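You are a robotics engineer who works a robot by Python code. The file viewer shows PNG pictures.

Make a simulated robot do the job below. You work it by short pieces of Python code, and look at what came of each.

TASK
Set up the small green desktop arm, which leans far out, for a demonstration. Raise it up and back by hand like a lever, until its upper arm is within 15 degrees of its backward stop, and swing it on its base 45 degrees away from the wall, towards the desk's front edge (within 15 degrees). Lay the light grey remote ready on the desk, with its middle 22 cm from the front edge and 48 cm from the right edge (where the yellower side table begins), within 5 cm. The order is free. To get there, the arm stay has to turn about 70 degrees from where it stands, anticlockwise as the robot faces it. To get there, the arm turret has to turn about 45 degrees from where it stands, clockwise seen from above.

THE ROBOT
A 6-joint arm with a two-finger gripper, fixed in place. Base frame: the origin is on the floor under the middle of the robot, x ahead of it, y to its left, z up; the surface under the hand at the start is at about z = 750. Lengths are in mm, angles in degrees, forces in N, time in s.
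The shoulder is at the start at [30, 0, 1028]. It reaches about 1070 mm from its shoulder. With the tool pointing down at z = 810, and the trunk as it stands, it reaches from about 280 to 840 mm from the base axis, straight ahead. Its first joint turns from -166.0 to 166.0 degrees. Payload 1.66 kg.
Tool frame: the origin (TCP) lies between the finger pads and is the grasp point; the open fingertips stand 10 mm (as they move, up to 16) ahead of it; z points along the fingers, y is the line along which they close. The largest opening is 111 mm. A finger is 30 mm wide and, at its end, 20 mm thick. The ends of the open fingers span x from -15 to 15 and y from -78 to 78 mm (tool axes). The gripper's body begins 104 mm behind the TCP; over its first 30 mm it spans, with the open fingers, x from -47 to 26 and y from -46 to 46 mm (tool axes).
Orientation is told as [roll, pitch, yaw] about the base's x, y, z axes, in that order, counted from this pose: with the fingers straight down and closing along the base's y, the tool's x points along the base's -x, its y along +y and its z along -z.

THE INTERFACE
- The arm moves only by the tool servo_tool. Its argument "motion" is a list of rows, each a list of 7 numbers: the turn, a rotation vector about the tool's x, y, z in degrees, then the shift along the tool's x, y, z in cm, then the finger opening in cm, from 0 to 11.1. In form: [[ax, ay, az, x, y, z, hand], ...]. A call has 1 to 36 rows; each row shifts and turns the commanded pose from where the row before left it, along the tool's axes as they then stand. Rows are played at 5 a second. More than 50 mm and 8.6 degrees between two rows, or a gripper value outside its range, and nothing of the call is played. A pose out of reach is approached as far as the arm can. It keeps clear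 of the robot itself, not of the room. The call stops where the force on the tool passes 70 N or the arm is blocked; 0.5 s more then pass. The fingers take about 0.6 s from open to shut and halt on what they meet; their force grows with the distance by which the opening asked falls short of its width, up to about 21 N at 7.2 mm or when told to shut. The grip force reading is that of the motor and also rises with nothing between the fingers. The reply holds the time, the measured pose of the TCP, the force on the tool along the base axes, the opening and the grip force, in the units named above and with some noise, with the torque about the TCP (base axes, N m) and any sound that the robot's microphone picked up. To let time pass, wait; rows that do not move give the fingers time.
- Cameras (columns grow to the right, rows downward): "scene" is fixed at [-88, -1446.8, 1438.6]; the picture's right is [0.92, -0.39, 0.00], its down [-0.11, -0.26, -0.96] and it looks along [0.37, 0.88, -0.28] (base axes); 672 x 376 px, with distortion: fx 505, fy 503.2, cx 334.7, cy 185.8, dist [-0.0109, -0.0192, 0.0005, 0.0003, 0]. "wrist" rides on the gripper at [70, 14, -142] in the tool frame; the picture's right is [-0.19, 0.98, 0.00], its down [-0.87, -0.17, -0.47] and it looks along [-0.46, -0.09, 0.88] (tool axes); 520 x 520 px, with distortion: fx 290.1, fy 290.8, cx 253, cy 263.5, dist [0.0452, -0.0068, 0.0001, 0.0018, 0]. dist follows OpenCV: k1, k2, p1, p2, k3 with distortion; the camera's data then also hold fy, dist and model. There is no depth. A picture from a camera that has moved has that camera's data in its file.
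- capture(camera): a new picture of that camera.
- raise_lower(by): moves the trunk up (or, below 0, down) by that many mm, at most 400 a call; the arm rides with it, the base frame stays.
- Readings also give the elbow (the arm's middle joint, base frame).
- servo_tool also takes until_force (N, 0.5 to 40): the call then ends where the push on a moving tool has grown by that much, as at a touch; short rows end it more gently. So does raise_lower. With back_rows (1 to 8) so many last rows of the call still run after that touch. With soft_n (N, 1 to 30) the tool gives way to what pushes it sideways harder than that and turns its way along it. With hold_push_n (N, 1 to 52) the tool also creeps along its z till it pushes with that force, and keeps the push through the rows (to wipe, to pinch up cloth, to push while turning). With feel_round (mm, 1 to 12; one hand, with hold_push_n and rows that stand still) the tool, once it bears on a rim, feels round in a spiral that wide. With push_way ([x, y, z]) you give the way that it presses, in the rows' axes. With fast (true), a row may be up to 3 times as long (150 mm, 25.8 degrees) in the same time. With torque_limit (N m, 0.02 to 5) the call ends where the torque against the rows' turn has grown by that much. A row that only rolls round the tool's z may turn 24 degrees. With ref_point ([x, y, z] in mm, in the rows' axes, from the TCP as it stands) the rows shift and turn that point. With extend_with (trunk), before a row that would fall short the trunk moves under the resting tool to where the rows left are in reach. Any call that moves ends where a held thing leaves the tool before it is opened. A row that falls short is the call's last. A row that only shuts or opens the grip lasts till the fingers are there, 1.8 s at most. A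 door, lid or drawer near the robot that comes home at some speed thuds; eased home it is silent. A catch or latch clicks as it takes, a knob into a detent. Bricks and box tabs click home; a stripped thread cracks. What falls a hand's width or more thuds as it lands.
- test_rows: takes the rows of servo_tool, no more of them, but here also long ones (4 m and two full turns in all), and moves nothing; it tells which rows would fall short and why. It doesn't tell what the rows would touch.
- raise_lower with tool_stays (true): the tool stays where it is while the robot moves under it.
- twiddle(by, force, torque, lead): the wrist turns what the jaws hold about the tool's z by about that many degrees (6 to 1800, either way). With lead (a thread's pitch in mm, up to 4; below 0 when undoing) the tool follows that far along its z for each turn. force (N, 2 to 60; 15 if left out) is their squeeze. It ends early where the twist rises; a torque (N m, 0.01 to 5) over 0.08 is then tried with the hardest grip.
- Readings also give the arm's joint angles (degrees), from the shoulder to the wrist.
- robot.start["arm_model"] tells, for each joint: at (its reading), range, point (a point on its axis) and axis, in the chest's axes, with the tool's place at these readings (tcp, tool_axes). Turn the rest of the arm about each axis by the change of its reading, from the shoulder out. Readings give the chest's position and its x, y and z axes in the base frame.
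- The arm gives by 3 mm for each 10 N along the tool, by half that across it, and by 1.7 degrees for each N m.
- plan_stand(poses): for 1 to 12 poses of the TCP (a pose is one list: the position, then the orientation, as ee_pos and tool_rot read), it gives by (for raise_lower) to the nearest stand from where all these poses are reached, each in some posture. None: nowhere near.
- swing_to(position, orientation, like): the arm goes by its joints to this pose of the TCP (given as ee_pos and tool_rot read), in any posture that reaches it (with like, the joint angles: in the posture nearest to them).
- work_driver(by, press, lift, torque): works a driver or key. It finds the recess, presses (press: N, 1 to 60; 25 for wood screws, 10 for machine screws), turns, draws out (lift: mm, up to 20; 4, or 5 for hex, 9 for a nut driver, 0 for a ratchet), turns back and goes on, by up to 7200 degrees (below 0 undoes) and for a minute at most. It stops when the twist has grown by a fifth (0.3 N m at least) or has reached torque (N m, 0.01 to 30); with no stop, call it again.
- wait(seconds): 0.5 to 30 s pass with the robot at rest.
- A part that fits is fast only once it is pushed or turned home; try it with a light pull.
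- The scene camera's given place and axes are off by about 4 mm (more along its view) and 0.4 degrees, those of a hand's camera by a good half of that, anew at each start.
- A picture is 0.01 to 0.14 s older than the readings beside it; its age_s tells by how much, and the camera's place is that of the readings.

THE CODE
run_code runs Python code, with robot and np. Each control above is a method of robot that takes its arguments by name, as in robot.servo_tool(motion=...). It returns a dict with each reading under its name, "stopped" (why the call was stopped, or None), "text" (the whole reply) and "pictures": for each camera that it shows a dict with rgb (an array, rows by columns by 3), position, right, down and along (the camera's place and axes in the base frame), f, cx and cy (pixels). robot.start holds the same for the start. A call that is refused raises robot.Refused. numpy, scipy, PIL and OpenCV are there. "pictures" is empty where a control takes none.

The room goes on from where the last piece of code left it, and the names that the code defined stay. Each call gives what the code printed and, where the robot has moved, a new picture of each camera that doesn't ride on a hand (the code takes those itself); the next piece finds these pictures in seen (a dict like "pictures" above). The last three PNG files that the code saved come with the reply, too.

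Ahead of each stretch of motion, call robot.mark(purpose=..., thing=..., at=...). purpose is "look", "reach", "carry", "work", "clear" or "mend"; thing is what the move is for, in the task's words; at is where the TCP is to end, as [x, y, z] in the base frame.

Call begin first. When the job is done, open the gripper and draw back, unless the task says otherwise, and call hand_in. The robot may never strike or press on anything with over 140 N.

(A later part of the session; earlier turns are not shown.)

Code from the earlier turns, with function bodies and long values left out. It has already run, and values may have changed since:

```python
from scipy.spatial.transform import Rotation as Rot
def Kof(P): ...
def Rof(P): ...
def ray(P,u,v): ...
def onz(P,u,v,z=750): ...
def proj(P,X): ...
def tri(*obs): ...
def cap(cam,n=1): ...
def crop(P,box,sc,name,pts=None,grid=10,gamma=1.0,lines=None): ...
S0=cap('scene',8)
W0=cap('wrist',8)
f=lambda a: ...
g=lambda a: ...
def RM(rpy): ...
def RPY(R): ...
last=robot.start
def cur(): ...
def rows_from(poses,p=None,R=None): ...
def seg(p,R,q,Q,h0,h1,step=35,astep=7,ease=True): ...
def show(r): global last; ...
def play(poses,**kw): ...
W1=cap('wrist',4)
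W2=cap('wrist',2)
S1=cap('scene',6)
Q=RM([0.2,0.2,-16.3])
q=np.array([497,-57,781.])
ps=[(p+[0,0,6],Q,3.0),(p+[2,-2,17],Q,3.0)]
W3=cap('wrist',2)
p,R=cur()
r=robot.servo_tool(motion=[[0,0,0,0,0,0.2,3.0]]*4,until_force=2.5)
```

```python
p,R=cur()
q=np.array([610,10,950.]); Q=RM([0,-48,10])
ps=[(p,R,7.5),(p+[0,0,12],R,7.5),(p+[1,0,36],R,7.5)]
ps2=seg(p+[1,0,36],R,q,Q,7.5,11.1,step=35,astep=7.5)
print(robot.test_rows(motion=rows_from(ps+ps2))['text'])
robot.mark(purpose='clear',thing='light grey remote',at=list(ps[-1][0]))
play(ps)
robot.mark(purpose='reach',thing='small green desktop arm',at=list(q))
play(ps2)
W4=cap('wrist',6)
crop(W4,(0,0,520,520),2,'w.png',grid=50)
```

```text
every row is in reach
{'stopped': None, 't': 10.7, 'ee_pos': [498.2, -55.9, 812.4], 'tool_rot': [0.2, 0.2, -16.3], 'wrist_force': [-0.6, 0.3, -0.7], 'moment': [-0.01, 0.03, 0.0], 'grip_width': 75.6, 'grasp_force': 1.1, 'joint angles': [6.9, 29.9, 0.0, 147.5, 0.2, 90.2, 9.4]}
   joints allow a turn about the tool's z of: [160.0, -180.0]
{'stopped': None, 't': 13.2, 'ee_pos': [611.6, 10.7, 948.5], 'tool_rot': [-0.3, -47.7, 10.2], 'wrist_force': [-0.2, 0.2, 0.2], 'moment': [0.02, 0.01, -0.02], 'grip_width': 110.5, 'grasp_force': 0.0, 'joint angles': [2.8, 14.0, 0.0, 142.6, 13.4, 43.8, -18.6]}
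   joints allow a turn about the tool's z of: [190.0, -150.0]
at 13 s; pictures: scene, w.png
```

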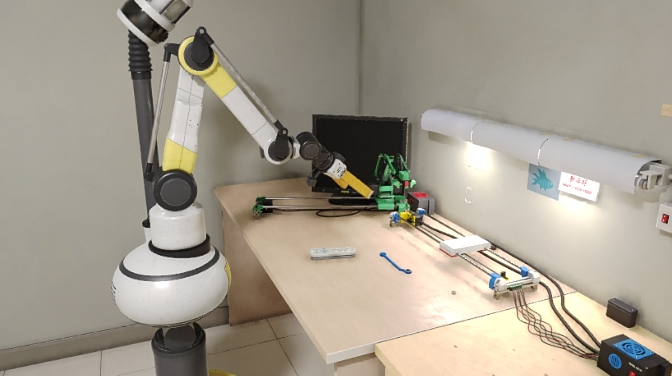

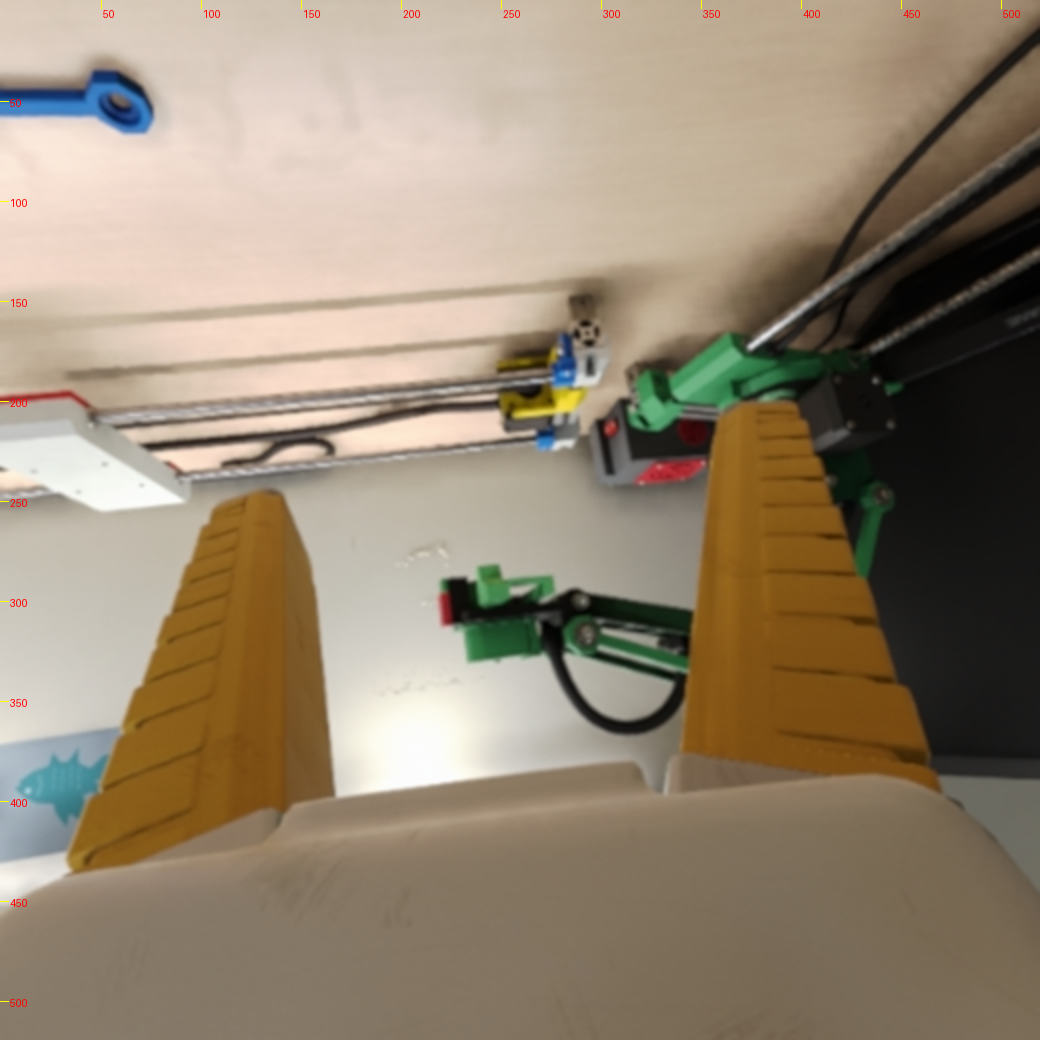

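```python
crop(W4,(205,260,365,380),7,'a.png',gamma=0.7)
crop(W4,(305,150,465,300),7,'b.png',gamma=0.6)
print('red',tri((S0,406,183),(W4,222.5,304)))
print('link low',tri((W0,500,378),(W4,441,247.5),(S0,374.5,174)))
print('head pin up',tri((S0,393.5,171.5),(W4,292.5,317)))
print('head pin low',tri((S0,392.5,177.5),(W4,290,300)))
print('motor',tri((W0,485,352),(W4,445,212)),tri((W0,469,351),(W4,423.5,210.5)),tri((W0,459,340),(W4,417.5,188)))
```

```text
red (array([776.2, -13.5, 954.9]), [4.4, 4.4])
link low (array([800.8, 265. , 916.2]), [1.4, 4.6, 3.5])
head pin up (array([767.5,  58.4, 979. ]), [4.4, 4.4])
head pin low (array([763.2,  57.3, 959.7]), [2.5, 2.5])
motor (array([781.4, 266.4, 873.1]), [0.1, 0.1]) (array([779. , 239.7, 868.6]), [0.5, 0.5]) (array([777.3, 239. , 839.3]), [0.1, 0.1])
at 13 s; pictures: a.png, b.png
```

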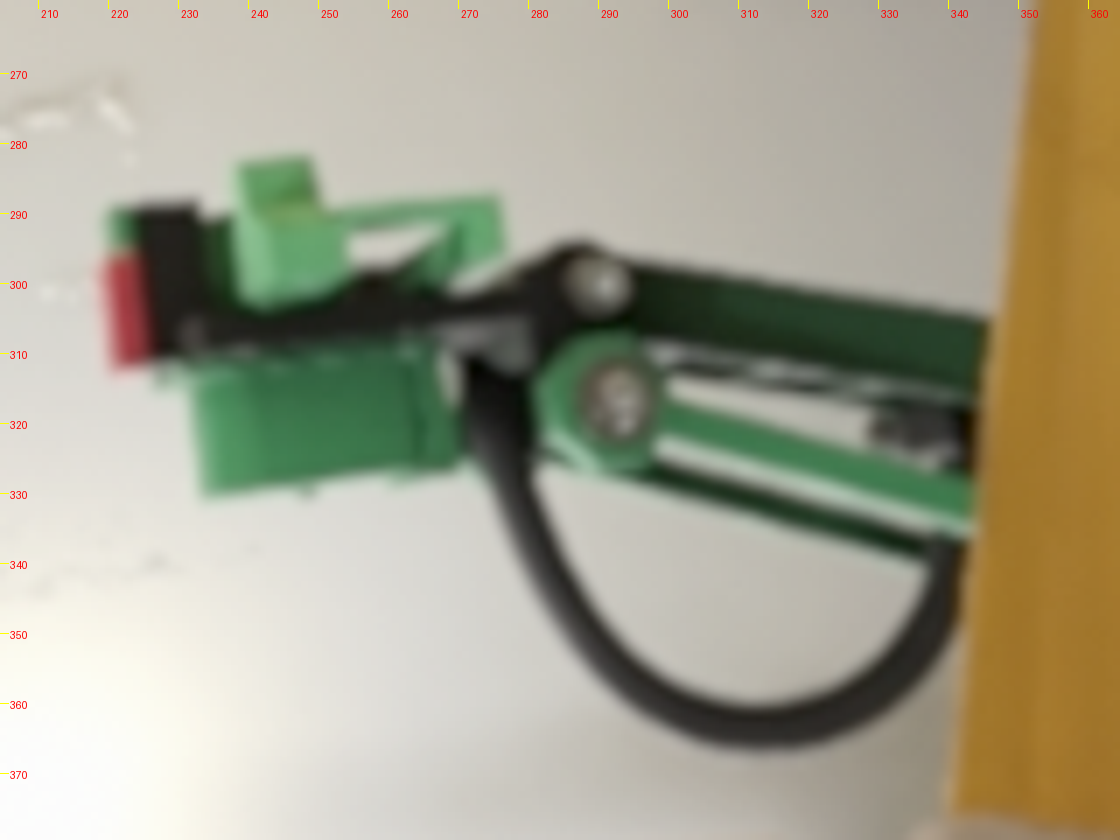

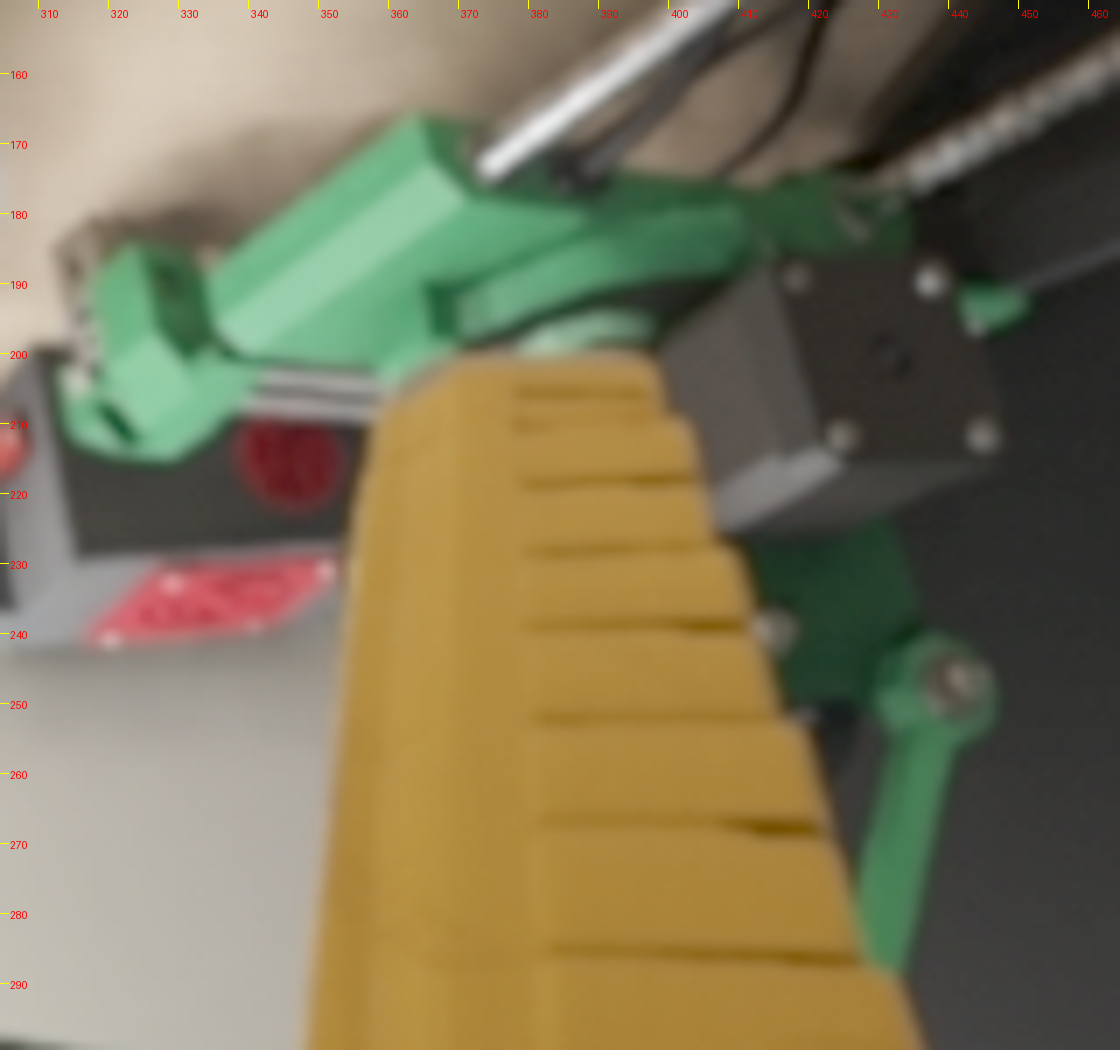

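```python
def fakecam(p,R):
    P=dict(W4); p0,Rc=cur()
    P['position']=np.array(p)+R@np.array([70,14,-142.])
    for k in ('right','down','along'): P[k]=R@(Rc.T@W4[k])
    return P
pts=[[800,265,916],[785,208,1003],[835,235,900],[820,170,1000],[780,175,1020],[767,58,979],[835,235,820],[780,0,980]]
for q,o in [([660,140,1000],[0,-45,10]),([660,130,1020],[0,-42,14]),([650,130,1040],[0,-45,14]),([650,100,1070],[0,-55,10])]:
    print(q,o,proj(fakecam(q,RM(o)),pts).round(0).tolist())
```

```text
[660, 140, 1000] [0, -45, 10] [[348.0, 214.0], [317.0, 293.0], [312.0, 218.0], [274.0, 302.0], [287.0, 314.0], [154.0, 284.0], [300.0, 163.0], [93.0, 296.0]]
[660, 130, 1020] [0, -42, 14] [[342.0, 211.0], [314.0, 282.0], [307.0, 216.0], [271.0, 292.0], [286.0, 301.0], [156.0, 266.0], [296.0, 165.0], [92.0, 277.0]]
[650, 130, 1040] [0, -45, 14] [[335.0, 192.0], [306.0, 259.0], [301.0, 197.0], [266.0, 270.0], [280.0, 277.0], [156.0, 244.0], [291.0, 147.0], [96.0, 255.0]]
[650, 100, 1070] [0, -55, 10] [[365.0, 126.0], [335.0, 200.0], [327.0, 134.0], [293.0, 213.0], [309.0, 219.0], [187.0, 190.0], [316.0, 76.0], [131.0, 203.0]]
at 13 s; pictures: none, as the robot has not moved
```

```python
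p,R=cur()
q=np.array([655,125,1040.]); Q=RM([0,-45,16])
ps=seg(p,R,q,Q,11.1,11.1,step=35)
print(robot.test_rows(motion=rows_from(ps))['text'])
robot.mark(purpose='reach',thing='small green desktop arm',at=list(q))
play(ps)
W5=cap('wrist',8)
crop(W5,(0,0,520,520),2,'w.png',grid=50)
crop(W5,(140,120,370,330),5,'a.png',gamma=0.6)
```

```text
every row is in reach
{'stopped': None, 't': 14.8, 'ee_pos': [654.2, 124.3, 1039.2], 'tool_rot': [0.3, -44.9, 15.8], 'wrist_force': [0.5, -0.6, 0.4], 'moment': [0.02, -0.03, 0.02], 'grip_width': 110.5, 'grasp_force': 0.1, 'joint angles': [-9.4, 10.1, 0.0, 121.5, 6.9, 45.4, -9.5]}
   joints allow a turn about the tool's z of: [180.0, -160.0]
at 15 s; pictures: scene, w.png, a.png
```

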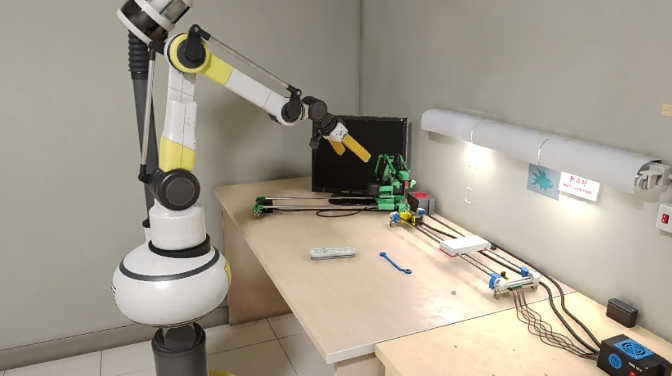

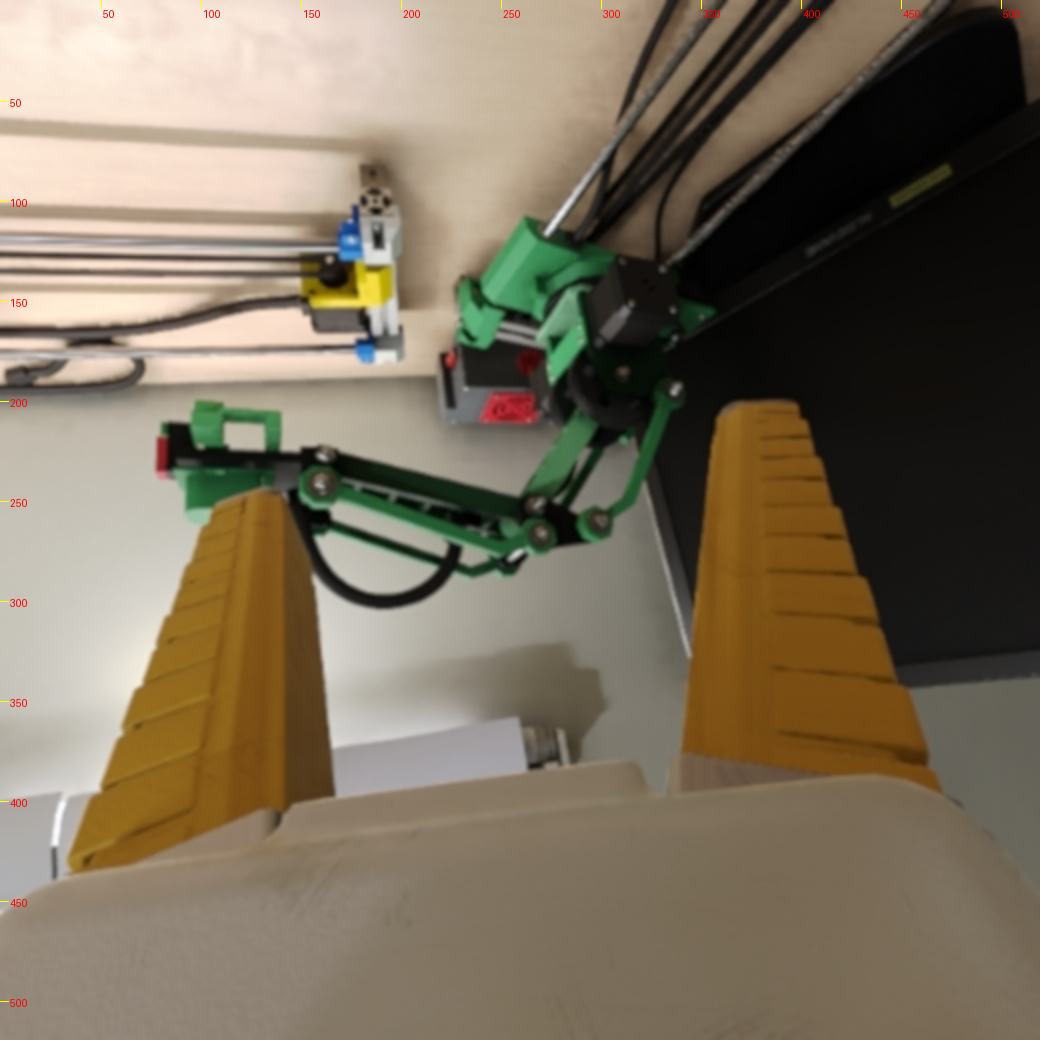

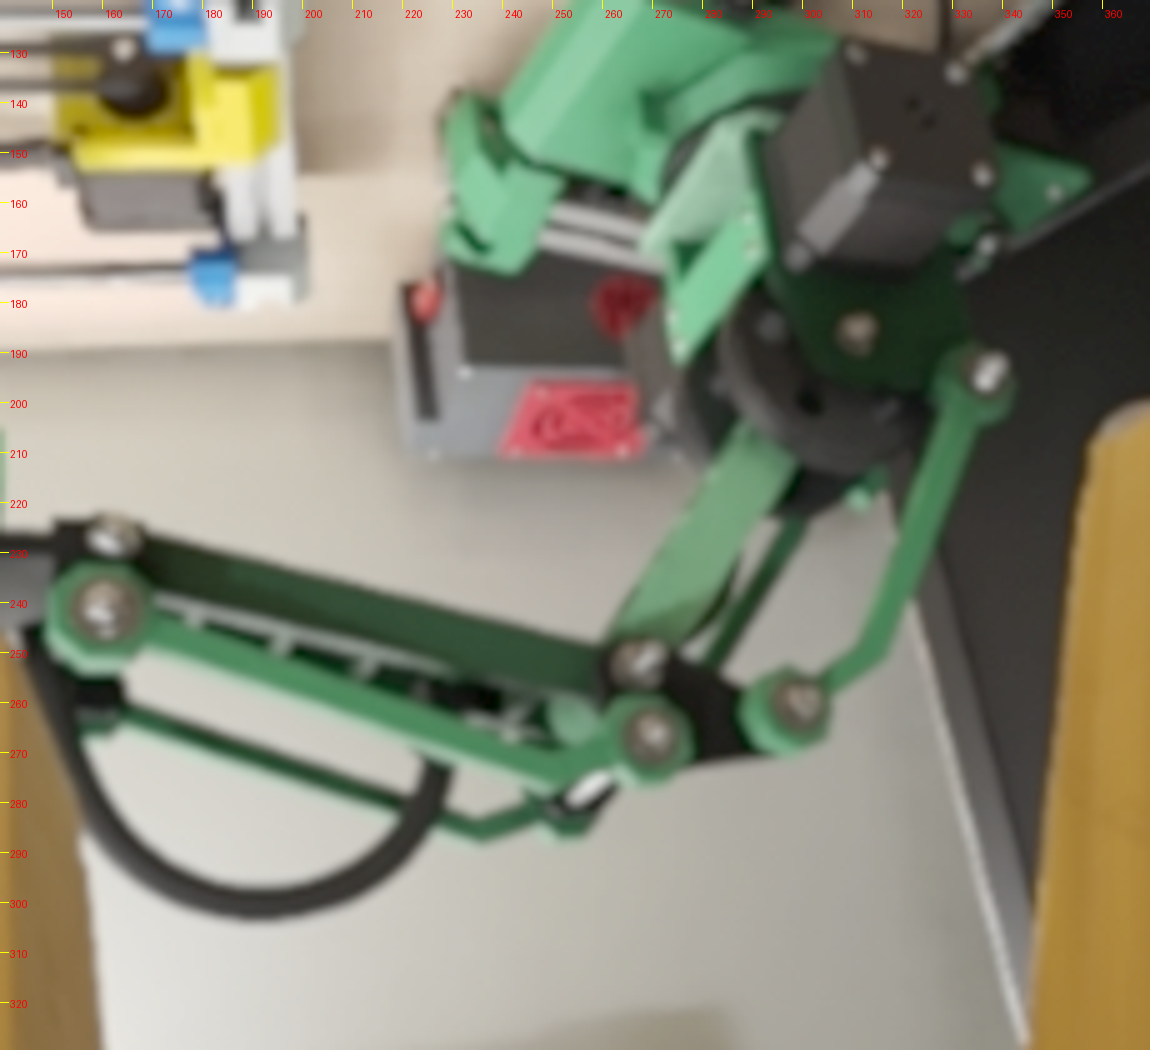

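```python
crop(W5,(65,185,185,275),9,'a.png',gamma=0.6)
crop(W5,(220,95,370,235),8,'b.png',gamma=0.5)
print('red',tri((W5,80.5,228),(W4,222.5,304)))
print('link low',tri((W0,500,378),(W4,441,247.5),(W5,337,194)))
print('shoulder',tri((W0,476.8,373.3),(W4,415,239.5),(W5,311,186)))
print('head pin up',tri((W5,160.5,241.5),(W4,292.5,317)))
print('head pin low',tri((W5,162,227),(W4,290,300)))
print('link top',tri((W5,299.5,260),(S0,379,156)))
print('motor',tri((W0,485,352),(W4,445,212),(W5,336,154.5)),tri((W0,469,351),(W4,425,212),(W5,315.3,151.3)),tri((W0,459,340),(W4,418.3,189.3),(W5,310.5,130)),tri((W4,437.3,189.7),(W5,330.7,134)))
```

```text
red (array([786.4, -15. , 949.2]), [0.1, 0.1])
link low (array([814.4, 274.5, 908.5]), [0.7, 0.9, 1.1])
shoulder (array([814.1, 243.1, 894.2]), [1.0, 0.4, 1.1])
head pin up (array([776.1,  59.3, 973.8]), [0.7, 0.7])
head pin low (array([783.2,  60.8, 954.8]), [0.3, 0.3])
link top (array([ 780.3,  196.7, 1006.1]), [2.8, 2.8])
motor (array([783.4, 268.2, 872.3]), [1.0, 0.2, 1.0]) (array([777.3, 239.4, 871.4]), [1.4, 0.4, 1.3]) (array([777.3, 239.6, 840.8]), [1.5, 0.4, 1.3]) (array([787.1, 270.7, 840. ]), [0.2, 0.2])
at 15 s; pictures: a.png, b.png
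```

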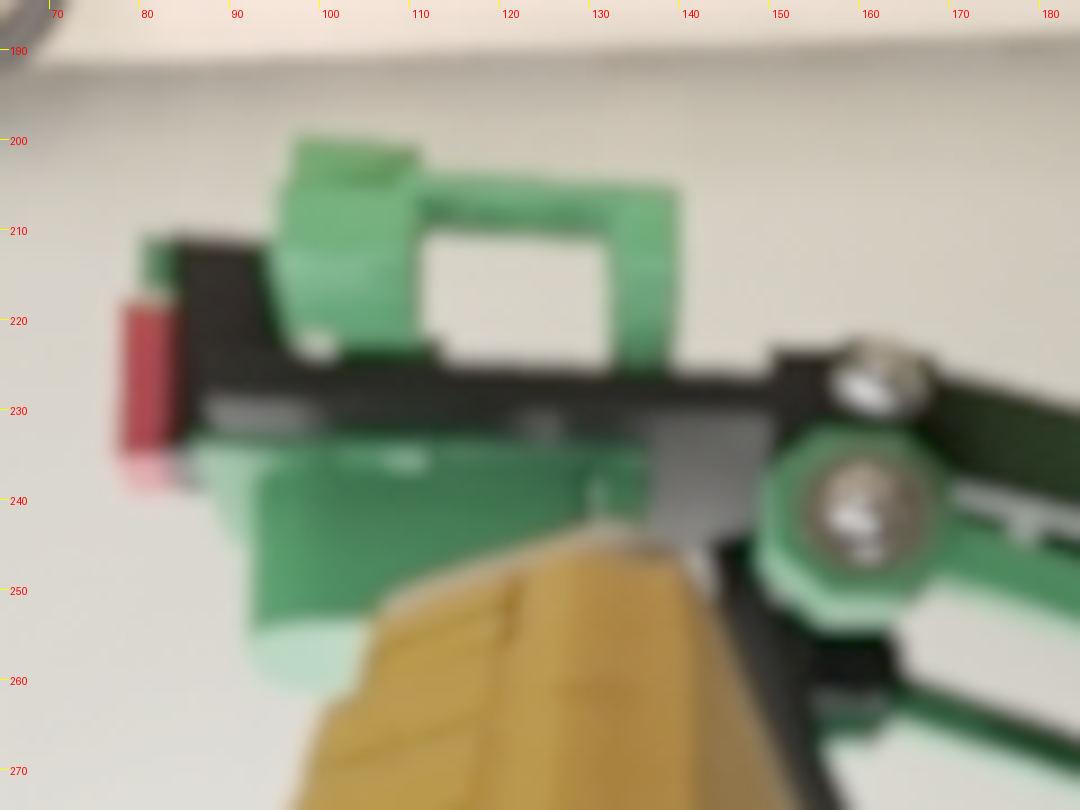

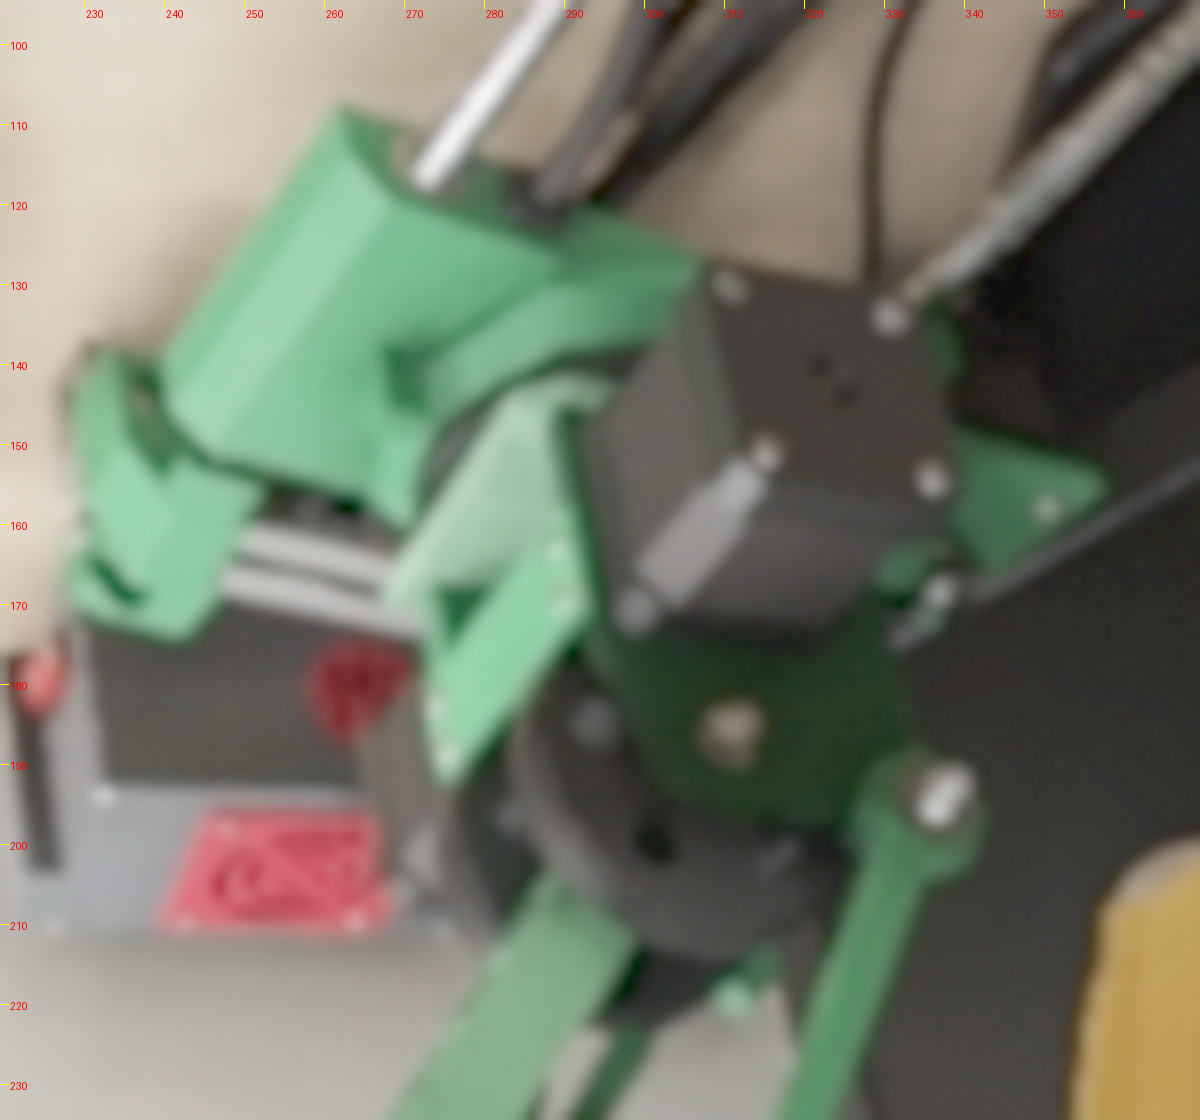

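```python
def hd(P,a,b,z):
    A=onz(P,*a,z);B=onz(P,*b,z);d=B-A;return A.round(0),B.round(0),round(np.degrees(np.arctan2(d[1],d[0])),1),round(np.linalg.norm(d))
print(hd(W5,(293,171),(275.5,192),880))
print(hd(W5,(286,142),(268,168),830))
print(hd(W5,(314,153),(300,169),875))
print(hd(W5,(307,127),(293,148),838))
print('rail',hd(W5,(356,0),(273,117),790),hd(W5,(473,0),(333,132),790))
print('carriage',hd(W5,(262,108),(240,140),780))
def onplane(P,u,v,X0,n):
    o,d=ray(P,u,v); return o+d*((np.array(X0)-o)@n)/(d@n)
for psi in (-10,-13,-16):
    n=np.array([np.cos(np.radians(psi)),np.sin(np.radians(psi)),0]); fw=np.array([n[1],-n[0],0])
    Sh=np.array([814.1,243.1,894.2])
    loc=lambda X:np.array([(X-Sh)@fw,(X-Sh)@n,X[2]-Sh[2]]).round(1)
    print(psi,'linklow',loc(np.array([814.4,274.5,908.5])),'Hlow',loc(np.array([783.2,60.8,954.8])),'Hup',loc(np.array([776.1,59.3,973.8])),'red',loc(np.array([786.4,-15,949.2])))
    for l in (-8,0,8):
        print('   l',l,'elbow',loc(onplane(W5,267.5,252,Sh+l*n,n)),'elb up',loc(onplane(W5,269.5,266.5,Sh+l*n,n)),'link top',loc(onplane(W5,299.5,260,Sh+l*n,n)))
```

```text
(array([803., 219., 880.]), array([850., 207., 880.]), np.float64(-14.6), 48)
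(array([811., 221., 830.]), array([865., 207., 830.]), np.float64(-14.4), 55)
(array([777., 238., 875.]), array([807., 230., 875.]), np.float64(-15.2), 31)
(array([777., 237., 838.]), array([813., 229., 838.]), np.float64(-11.4), 37)
rail (array([677., 259., 790.]), array([810., 209., 790.]), np.float64(-20.5), 143) (array([672., 379., 790.]), array([839., 308., 790.]), np.float64(-23.0), 182)
carriage (array([806., 195., 780.]), array([864., 171., 780.]), np.float64(-22.1), 63)
-10 linklow [-31.   -5.2  14.3] Hlow [184.9   1.2  60.6] Hup [187.6  -5.5  79.6] red [259.   17.5  55. ]
   l -8 elbow [78.2 -8.  93. ] elb up [ 78.6  -8.  109.4] link top [ 41.6  -8.  103.1]
   l 0 elbow [74.6  0.  89.9] elb up [ 75.1   0.  106.8] link top [ 36.9  -0.  100.4]
   l 8 elbow [71.1  8.  86.9] elb up [ 71.5   8.  104.3] link top [32.3  8.  97.7]
-13 linklow [-30.7  -6.8  14.3] Hlow [184.6  10.9  60.6] Hup [187.6   4.3  79.6] red [257.7  31.1  55. ]
   l -8 elbow [80.6 -8.  94.5] elb up [ 81.   -8.  110.7] link top [ 43.4  -8.  103.9]
   l 0 elbow [76.5  0.  91.4] elb up [ 77.    0.  108.1] link top [ 38.1  -0.  101.1]
   l 8 elbow [72.4  8.  88.3] elb up [ 72.9   8.  105.5] link top [32.9  8.  98.3]
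-16 linklow [-30.3  -8.4  14.3] Hlow [183.8  20.5  60.6] Hup [187.2  14.1  79.6] red [255.7  44.5  55. ]
   l -8 elbow [83.4 -8.  96.2] elb up [ 83.8  -8.  112.1] link top [ 45.4  -8.  104.7]
   l 0 elbow [78.7  0.  93. ] elb up [ 79.2   0.  109.4] link top [ 39.6   0.  101.8]
   l 8 elbow [74.1  8.  89.9] elb up [ 74.6   8.  106.8] link top [33.7  8.  98.9]
at 15 s; pictures: none, as the robot has not moved
```

```python
print('housing front top',tri((W4,233.5,330),(W5,92,257)),tri((W4,241,329),(W5,92,254)))
print('housing front bot',tri((W4,240,311),(W5,92.5,238)))
print('housing rear bot',tri((W4,268,308),(W5,135,234)))
print('jaw',tri((W4,238.5,282.5),(W5,96.5,199.5)),tri((W4,276,287.5),(W5,138.5,205.5)))
psi=-12.5
n=np.array([np.cos(np.radians(psi)),np.sin(np.radians(psi)),0]); fw=np.array([n[1],-n[0],0])
for l in (13,29):
    print(l,[loc(onplane(W4,u,v,Sh+l*n,n)) for u,v in [(233.5,330),(241,329),(262,328),(268,326),(240,311),(268,308),(276,315),(312,367)]])
    print(l,[loc(onplane(W5,u,v,Sh+l*n,n)) for u,v in [(92,254),(92.5,238),(130,236),(135,234),(100,261),(192,303)]])
for ff in (245,):
    print([loc(onplane(S0,u,v,Sh+ff*fw,fw)) for u,v in [(401,172),(408.5,172),(401,179.5),(408.5,179.5)]])
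print('monitor edge',tri((W5,346,341),(S0,407,118)),tri((W5,346,341),(S0,405,117)))
print('lamp end',tri((W5,262,385),(S0,421,120)),tri((W5,259,359),(S0,424,131)))
print('benq',tri((W5,460,93),(S0,344.7,191.5)))
print(robot.plan_stand(poses=[[792,14,985,0,-20,77.5],[650,113,985,0,-20,32.5],[775,193,995,0,-20,32.5],[775,193,1080,0,-20,32.5]])['text'])
```

```text
housing front top (array([790.9,  -6. , 978.5]), [0.4, 0.4]) (array([774.9,   0.9, 980.5]), [1.5, 1.5])
housing front bot (array([776.9,   1.2, 962.6]), [3.0, 3.0])
housing rear bot (array([783.8,  34.9, 960.4]), [0.3, 0.3])
jaw (array([766.2,   5.5, 931. ]), [0.3, 0.3]) (array([760. ,  43.8, 942.7]), [0.2, 0.2])
13 [array([252.3,  13. ,  85.3]), array([244.2,  13. ,  85.3]), array([221. ,  13. ,  87.1]), array([214. ,  13. ,  85.8]), array([242.8,  13. ,  66.5]), array([210.9,  13. ,  66.6]), array([202.9,  13. ,  75.2]), array([171.4,  13. , 134.2])]
13 [array([245.8,  13. ,  87.9]), array([245.7,  13. ,  72.1]), array([214.2,  13. ,  69.3]), array([209.7,  13. ,  67.1]), array([239.3,  13. ,  94.7]), array([159.8,  13. , 139.1])]
29 [array([249. ,  29. ,  84.6]), array([240.4,  29. ,  84.6]), array([216.1,  29. ,  86.5]), array([208.7,  29. ,  85.2]), array([239. ,  29. ,  64.9]), array([205.4,  29. ,  65. ]), array([197.,  29.,  74.]), array([163.8,  29. , 136.1])]
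29 [array([247.8,  29. ,  81.8]), array([247.7,  29. ,  65.1]), array([214.4,  29. ,  62.2]), array([209.6,  29. ,  59.9]), array([241.,  29.,  89.]), array([156.9,  29. , 136. ])]
[array([245. ,   3.7, 101.4]), array([245. ,  30.4, 100.1]), array([245. ,   4.7,  74.6]), array([245. ,  31.6,  73.3])]
monitor edge (array([ 977.4,  325.9, 1104.9]), [17.8, 17.8]) (array([ 965.5,  320.9, 1107.6]), [20.5, 20.5])
lamp end (array([ 940.3,  167.1, 1134.8]), [5.1, 5.1]) (array([ 955.8,  169.1, 1096.2]), [0.4, 0.4])
benq (array([753.5, 440.2, 805.7]), [5.2, 5.2])
by: 200.0
at 15 s; pictures: scene
```

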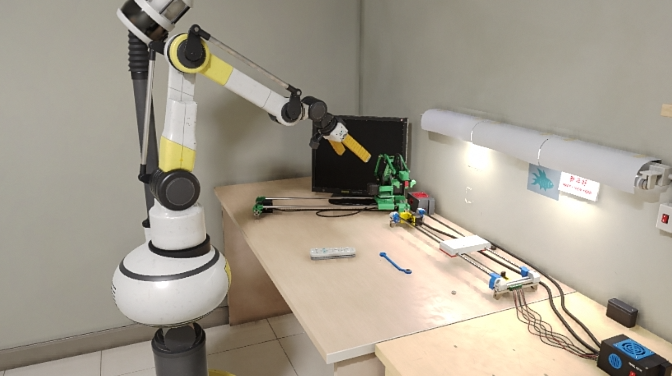

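```python
Qg=RM([0,-15,77.5]); G=np.array([792,9,982.]); pre=G-60*Qg[:,2]
robot.mark(purpose='reach',thing='small green desktop arm',at=list(map(float,G)))
r=robot.raise_lower(by=80); show(r)
p,R=cur()
ps=seg(p,R,pre,Qg,11.1,6.5,step=35,astep=7.5)
t=robot.test_rows(motion=rows_from(ps+[(G,Qg,6.5)]))['text']; print(t)
if 'every row' in t:
    play(ps)
    W6=cap('wrist',8)
    crop(W6,(0,0,520,520),2,'w.png',grid=50,pts=[[792.4,11.3,981],Sh+29*n])
    crop(W6,(160,150,360,400),5,'a.png',gamma=0.6)
```

```text
{'stopped': None, 't': 16.3, 'ee_pos': [654.9, 124.1, 1119.9], 'tool_rot': [0.5, -45.1, 15.8], 'wrist_force': [-0.1, 0.1, 0.1], 'moment': [0.03, 0.01, -0.02], 'grip_width': 110.5, 'grasp_force': 0.0, 'joint angles': [-9.3, 10.0, 0.0, 121.5, 7.2, 45.2, -9.7]}
every row is in reach
{'stopped': None, 't': 19.2, 'ee_pos': [788.3, -6.8, 1040.7], 'tool_rot': [0.1, -15.1, 77.3], 'wrist_force': [0.3, 0.1, 0.9], 'moment': [-0.01, -0.02, 0.0], 'grip_width': 66.1, 'grasp_force': 1.5, 'joint angles': [5.4, 54.4, 0.0, 97.2, 15.0, 88.2, -83.1]}
   joints allow a turn about the tool's z of: [250.0, -90.0]
at 19 s; pictures: scene, w.png, a.png
```

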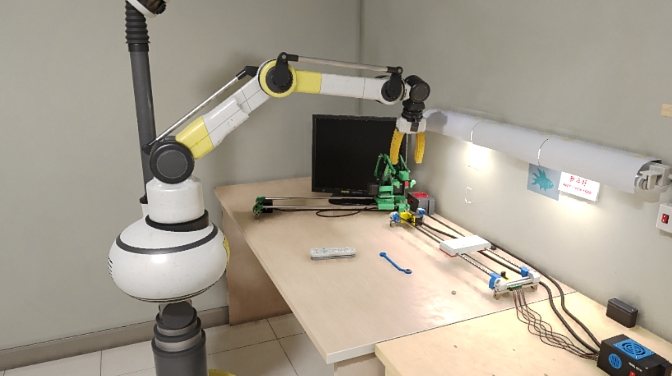

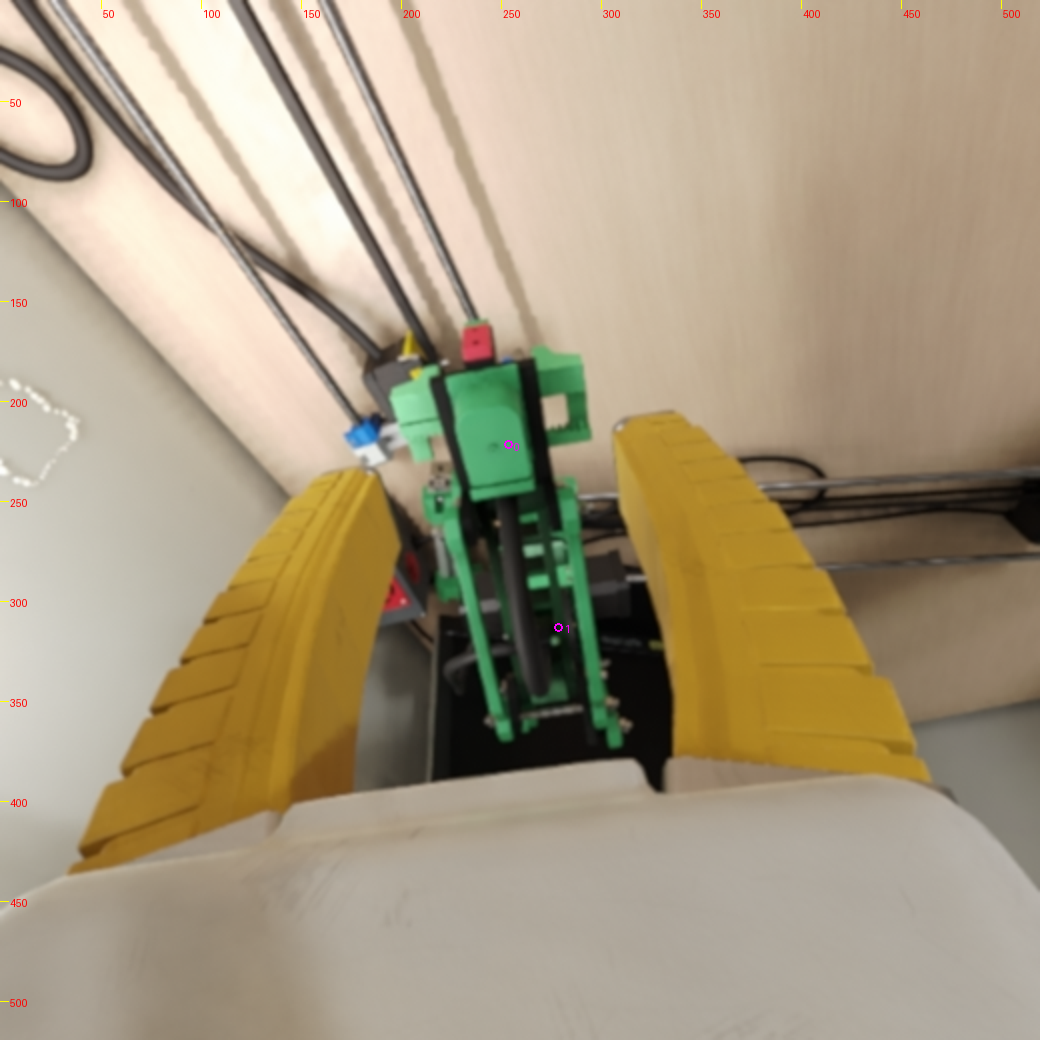

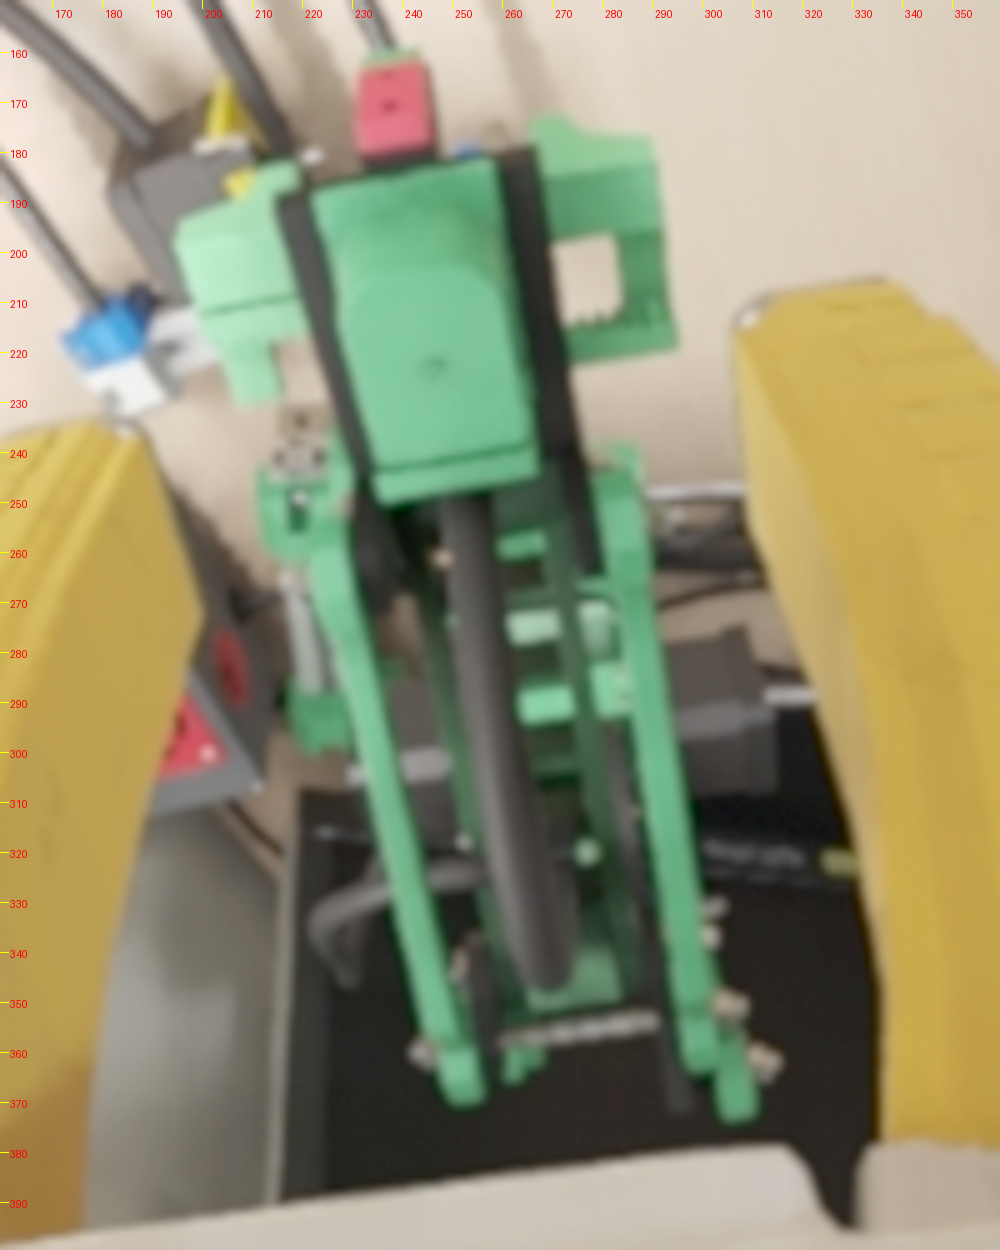

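```python
print('dot',tri((W6,246,223),(W4,248.5,329.5)), onz(W6,246,223,981))
print('housing corners',[onz(W6,u,v,981).round(1) for u,v in [(227.5,215),(261.5,210),(235,250),(267.5,244.5),(243,202.5)]])
print('red',tri((W6,238.5,177),(W5,80.5,237)))
print('elb up near',tri((W6,306,350.5),(W5,269.5,266.5)))
print('link top',tri((W6,312.5,361.5),(W5,299.5,260)))
print('elbow?',tri((W6,302.5,330.7),(W5,267.5,252)),tri((W6,301.5,336.5),(W5,267.5,252)))
print('linklow?',tri((W6,302.5,330.7),(W5,337,194)),tri((W6,301.5,336.5),(W5,337,194)))
zz=1003
a=onz(W6,306,350.5,zz);b=onz(W6,244,360,zz);print(a,b,(a+b)/2)
a=onz(W6,300,360,zz+8);b=onz(W6,252,367,zz+8);print(a,b,(a+b)/2)
a=onz(W6,285,259,982);b=onz(W6,226,268,982);print(a,b,(a+b)/2)
a=onz(W6,313,293,874);b=onz(W6,229,304.5,874);print('motors',a,b,(a+b)/2)
print('monitor',tri((W6,219.5,307.5),(S0,404.5,194)),[onz(W6,u,v,790).round() for u,v in [(219.5,307.5)]])
```

```text
dot (array([798.2,  10.5, 980.2]), [0.1, 0.1]) [797.96   9.83 981.  ]
housing corners [array([807.2,  -2.3, 981. ]), array([783.3,   4.3, 981. ]), array([816.7,  30. , 981. ]), array([790.9,  36. , 981. ]), array([792.8,  -6.9, 981. ])]
red (array([791.7, -15.6, 957. ]), [1.2, 1.2])
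elb up near (array([ 801.6,  169.6, 1001.3]), [0.5, 0.5])
link top (array([803.3, 205.3, 996.3]), [0.3, 0.3])
elbow? (array([801. , 168.3, 981.9]), [2.6, 2.6]) (array([803.5, 170.4, 983.7]), [0.4, 0.4])
linklow? (array([820.4, 279.3, 905.6]), [0.4, 0.4]) (array([823.9, 283. , 907.7]), [4.7, 4.7])
[ 801.33  167.71 1003.  ] [ 866.05  154.97 1003.  ] [ 833.69  161.34 1003.  ]
[ 809.53  168.61 1011.  ] [ 858.74  158.51 1011.  ] [ 834.14  163.56 1011.  ]
[783.11  56.02 982.  ] [831.76  43.89 982.  ] [807.44  49.96 982.  ]
motors [786.21 239.69 874.  ] [911.27 207.44 874.  ] [848.74 223.56 874.  ]
monitor (array([959. , 281.2, 811.7]), [8.7, 8.7]) [array([979., 300., 790.])]
at 19 s; pictures: none, as the robot has not moved
```

```python
Qg=RM([0,-15,76.7]); G=np.array([798.3,11.5,981.5])
p,R=cur()
ps=[(G-45*Qg[:,2]+[-2,0,0],Qg,5.2),(G-27*Qg[:,2],Qg,5.2),(G-12*Qg[:,2],Qg,5.2),(G-4*Qg[:,2],Qg,5.2),(G,Qg,5.2)]
t=robot.test_rows(motion=rows_from(ps))['text']; print(t)
robot.mark(purpose='reach',thing='small green desktop arm',at=list(map(float,G)))
play(ps)
W7=cap('wrist',4)
crop(W7,(0,0,520,520),2,'w.png',grid=50,pts=[last['ee_pos']])
```

```text
every row is in reach
{'stopped': None, 't': 20.6, 'ee_pos': [797.7, 10.9, 982.6], 'tool_rot': [0.1, -14.6, 76.8], 'wrist_force': [0.5, 0.7, -0.6], 'moment': [0.01, -0.03, -0.01], 'grip_width': 52.8, 'grasp_force': 1.3, 'joint angles': [3.8, 58.5, 0.0, 103.3, 14.5, 87.7, -81.0]}
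   joints allow a turn about the tool's z of: [250.0, -90.0]
at 21 s; pictures: scene, w.png
```

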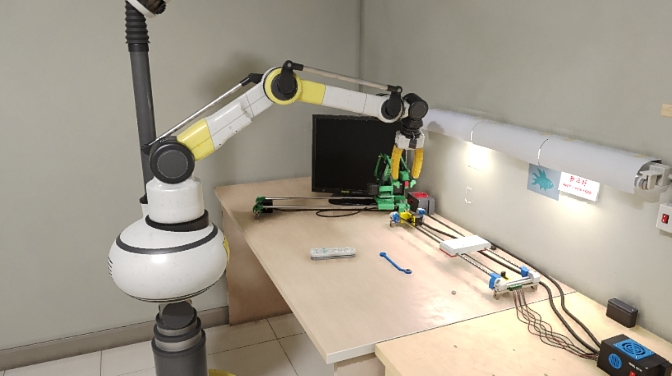

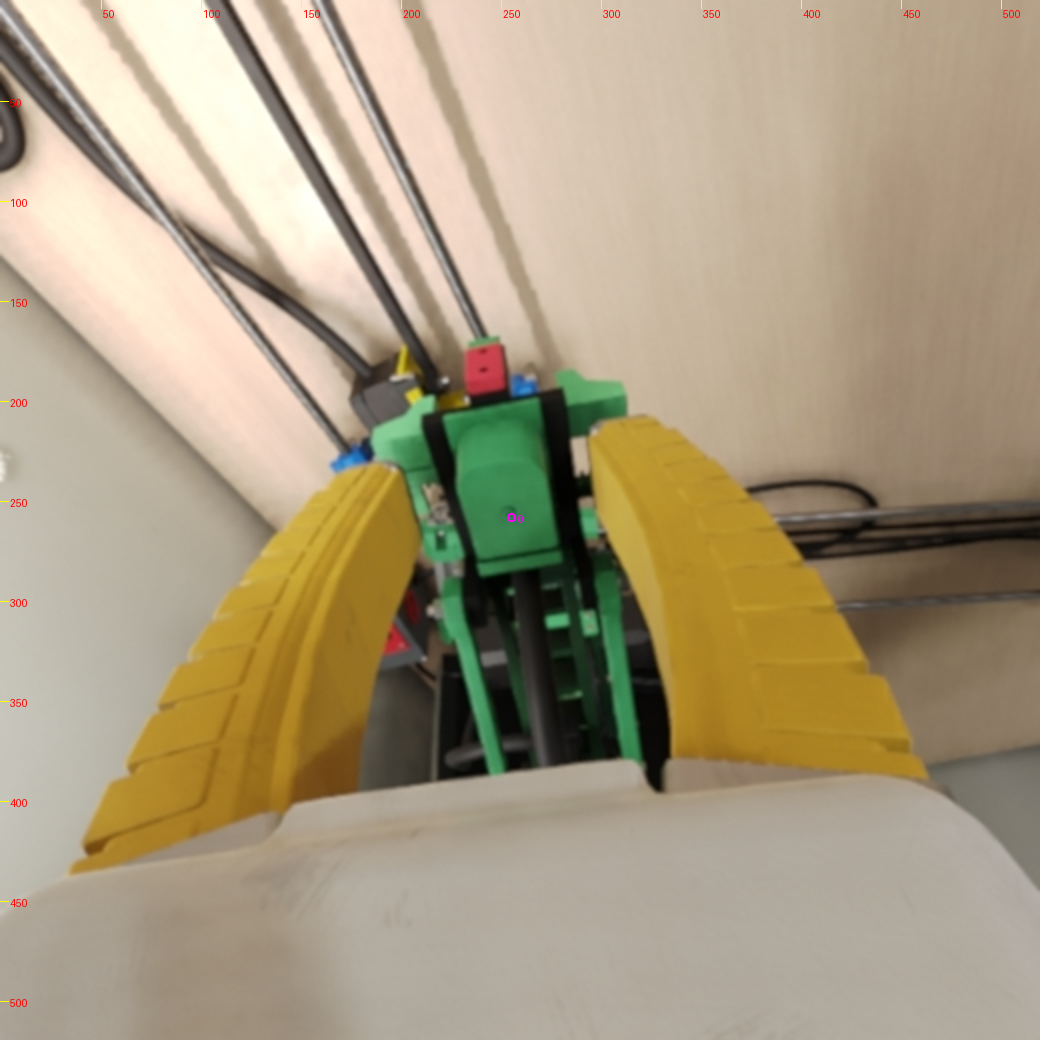

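```python
r=robot.servo_tool(motion=[[0,0,0,0,0,0,1.5]]); show(r)
W8=cap('wrist',4)
crop(W8,(0,0,520,520),2,'w.png',grid=50,pts=[last['ee_pos']])
C=np.array([851.6,236.8,893.])
th=np.linspace(0,2*np.pi,60)
crop(W5,(220,95,370,235),7,'b.png',gamma=0.5,lines=[np.c_[C[0]+rr*np.cos(th),C[1]+rr*np.sin(th),0*th+z] for rr,z in [(30,826),(40,818)]])
G0,Q0=cur()
def arm_pose(turn,lift,L=119.,a0=40.,hd0=-103.3):
    f0=np.array([np.cos(np.radians(hd0)),np.sin(np.radians(hd0)),0])
    a=np.radians(a0-lift);b=np.radians(a0)
    X=G0+f0*L*(np.sin(a)-np.sin(b))+np.array([0,0,L*(np.cos(a)-np.cos(b))])
    Z=Rot.from_euler('z',-turn,degrees=True).as_matrix()
    return C+Z@(X-C),Z@Q0,1.5
ps=[arm_pose(t,0) for t in np.linspace(5,45,9)]+[arm_pose(45,l) for l in np.linspace(8,80,10)]
print(robot.test_rows(motion=rows_from(ps))['text'],ps[8][0],ps[-1][0])
```

```text
{'stopped': None, 't': 21.3, 'ee_pos': [797.6, 11.0, 982.7], 'tool_rot': [0.0, -14.6, 76.8], 'wrist_force': [0.3, -0.5, -0.6], 'moment': [-0.03, -0.03, 0.03], 'grip_width': 22.1, 'grasp_force': 14.5, 'joint angles': [3.8, 58.5, 0.0, 103.4, 14.4, 87.7, -81.0]}
   mean force: [0.05, 0.07, 0.05]
   joints allow a turn about the tool's z of: [250.0, -90.0]
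every row is in reach [653.75 115.32 982.7 ] [783.91 195.71 982.7 ]
at 21 s; pictures: scene, w.png, b.png
```

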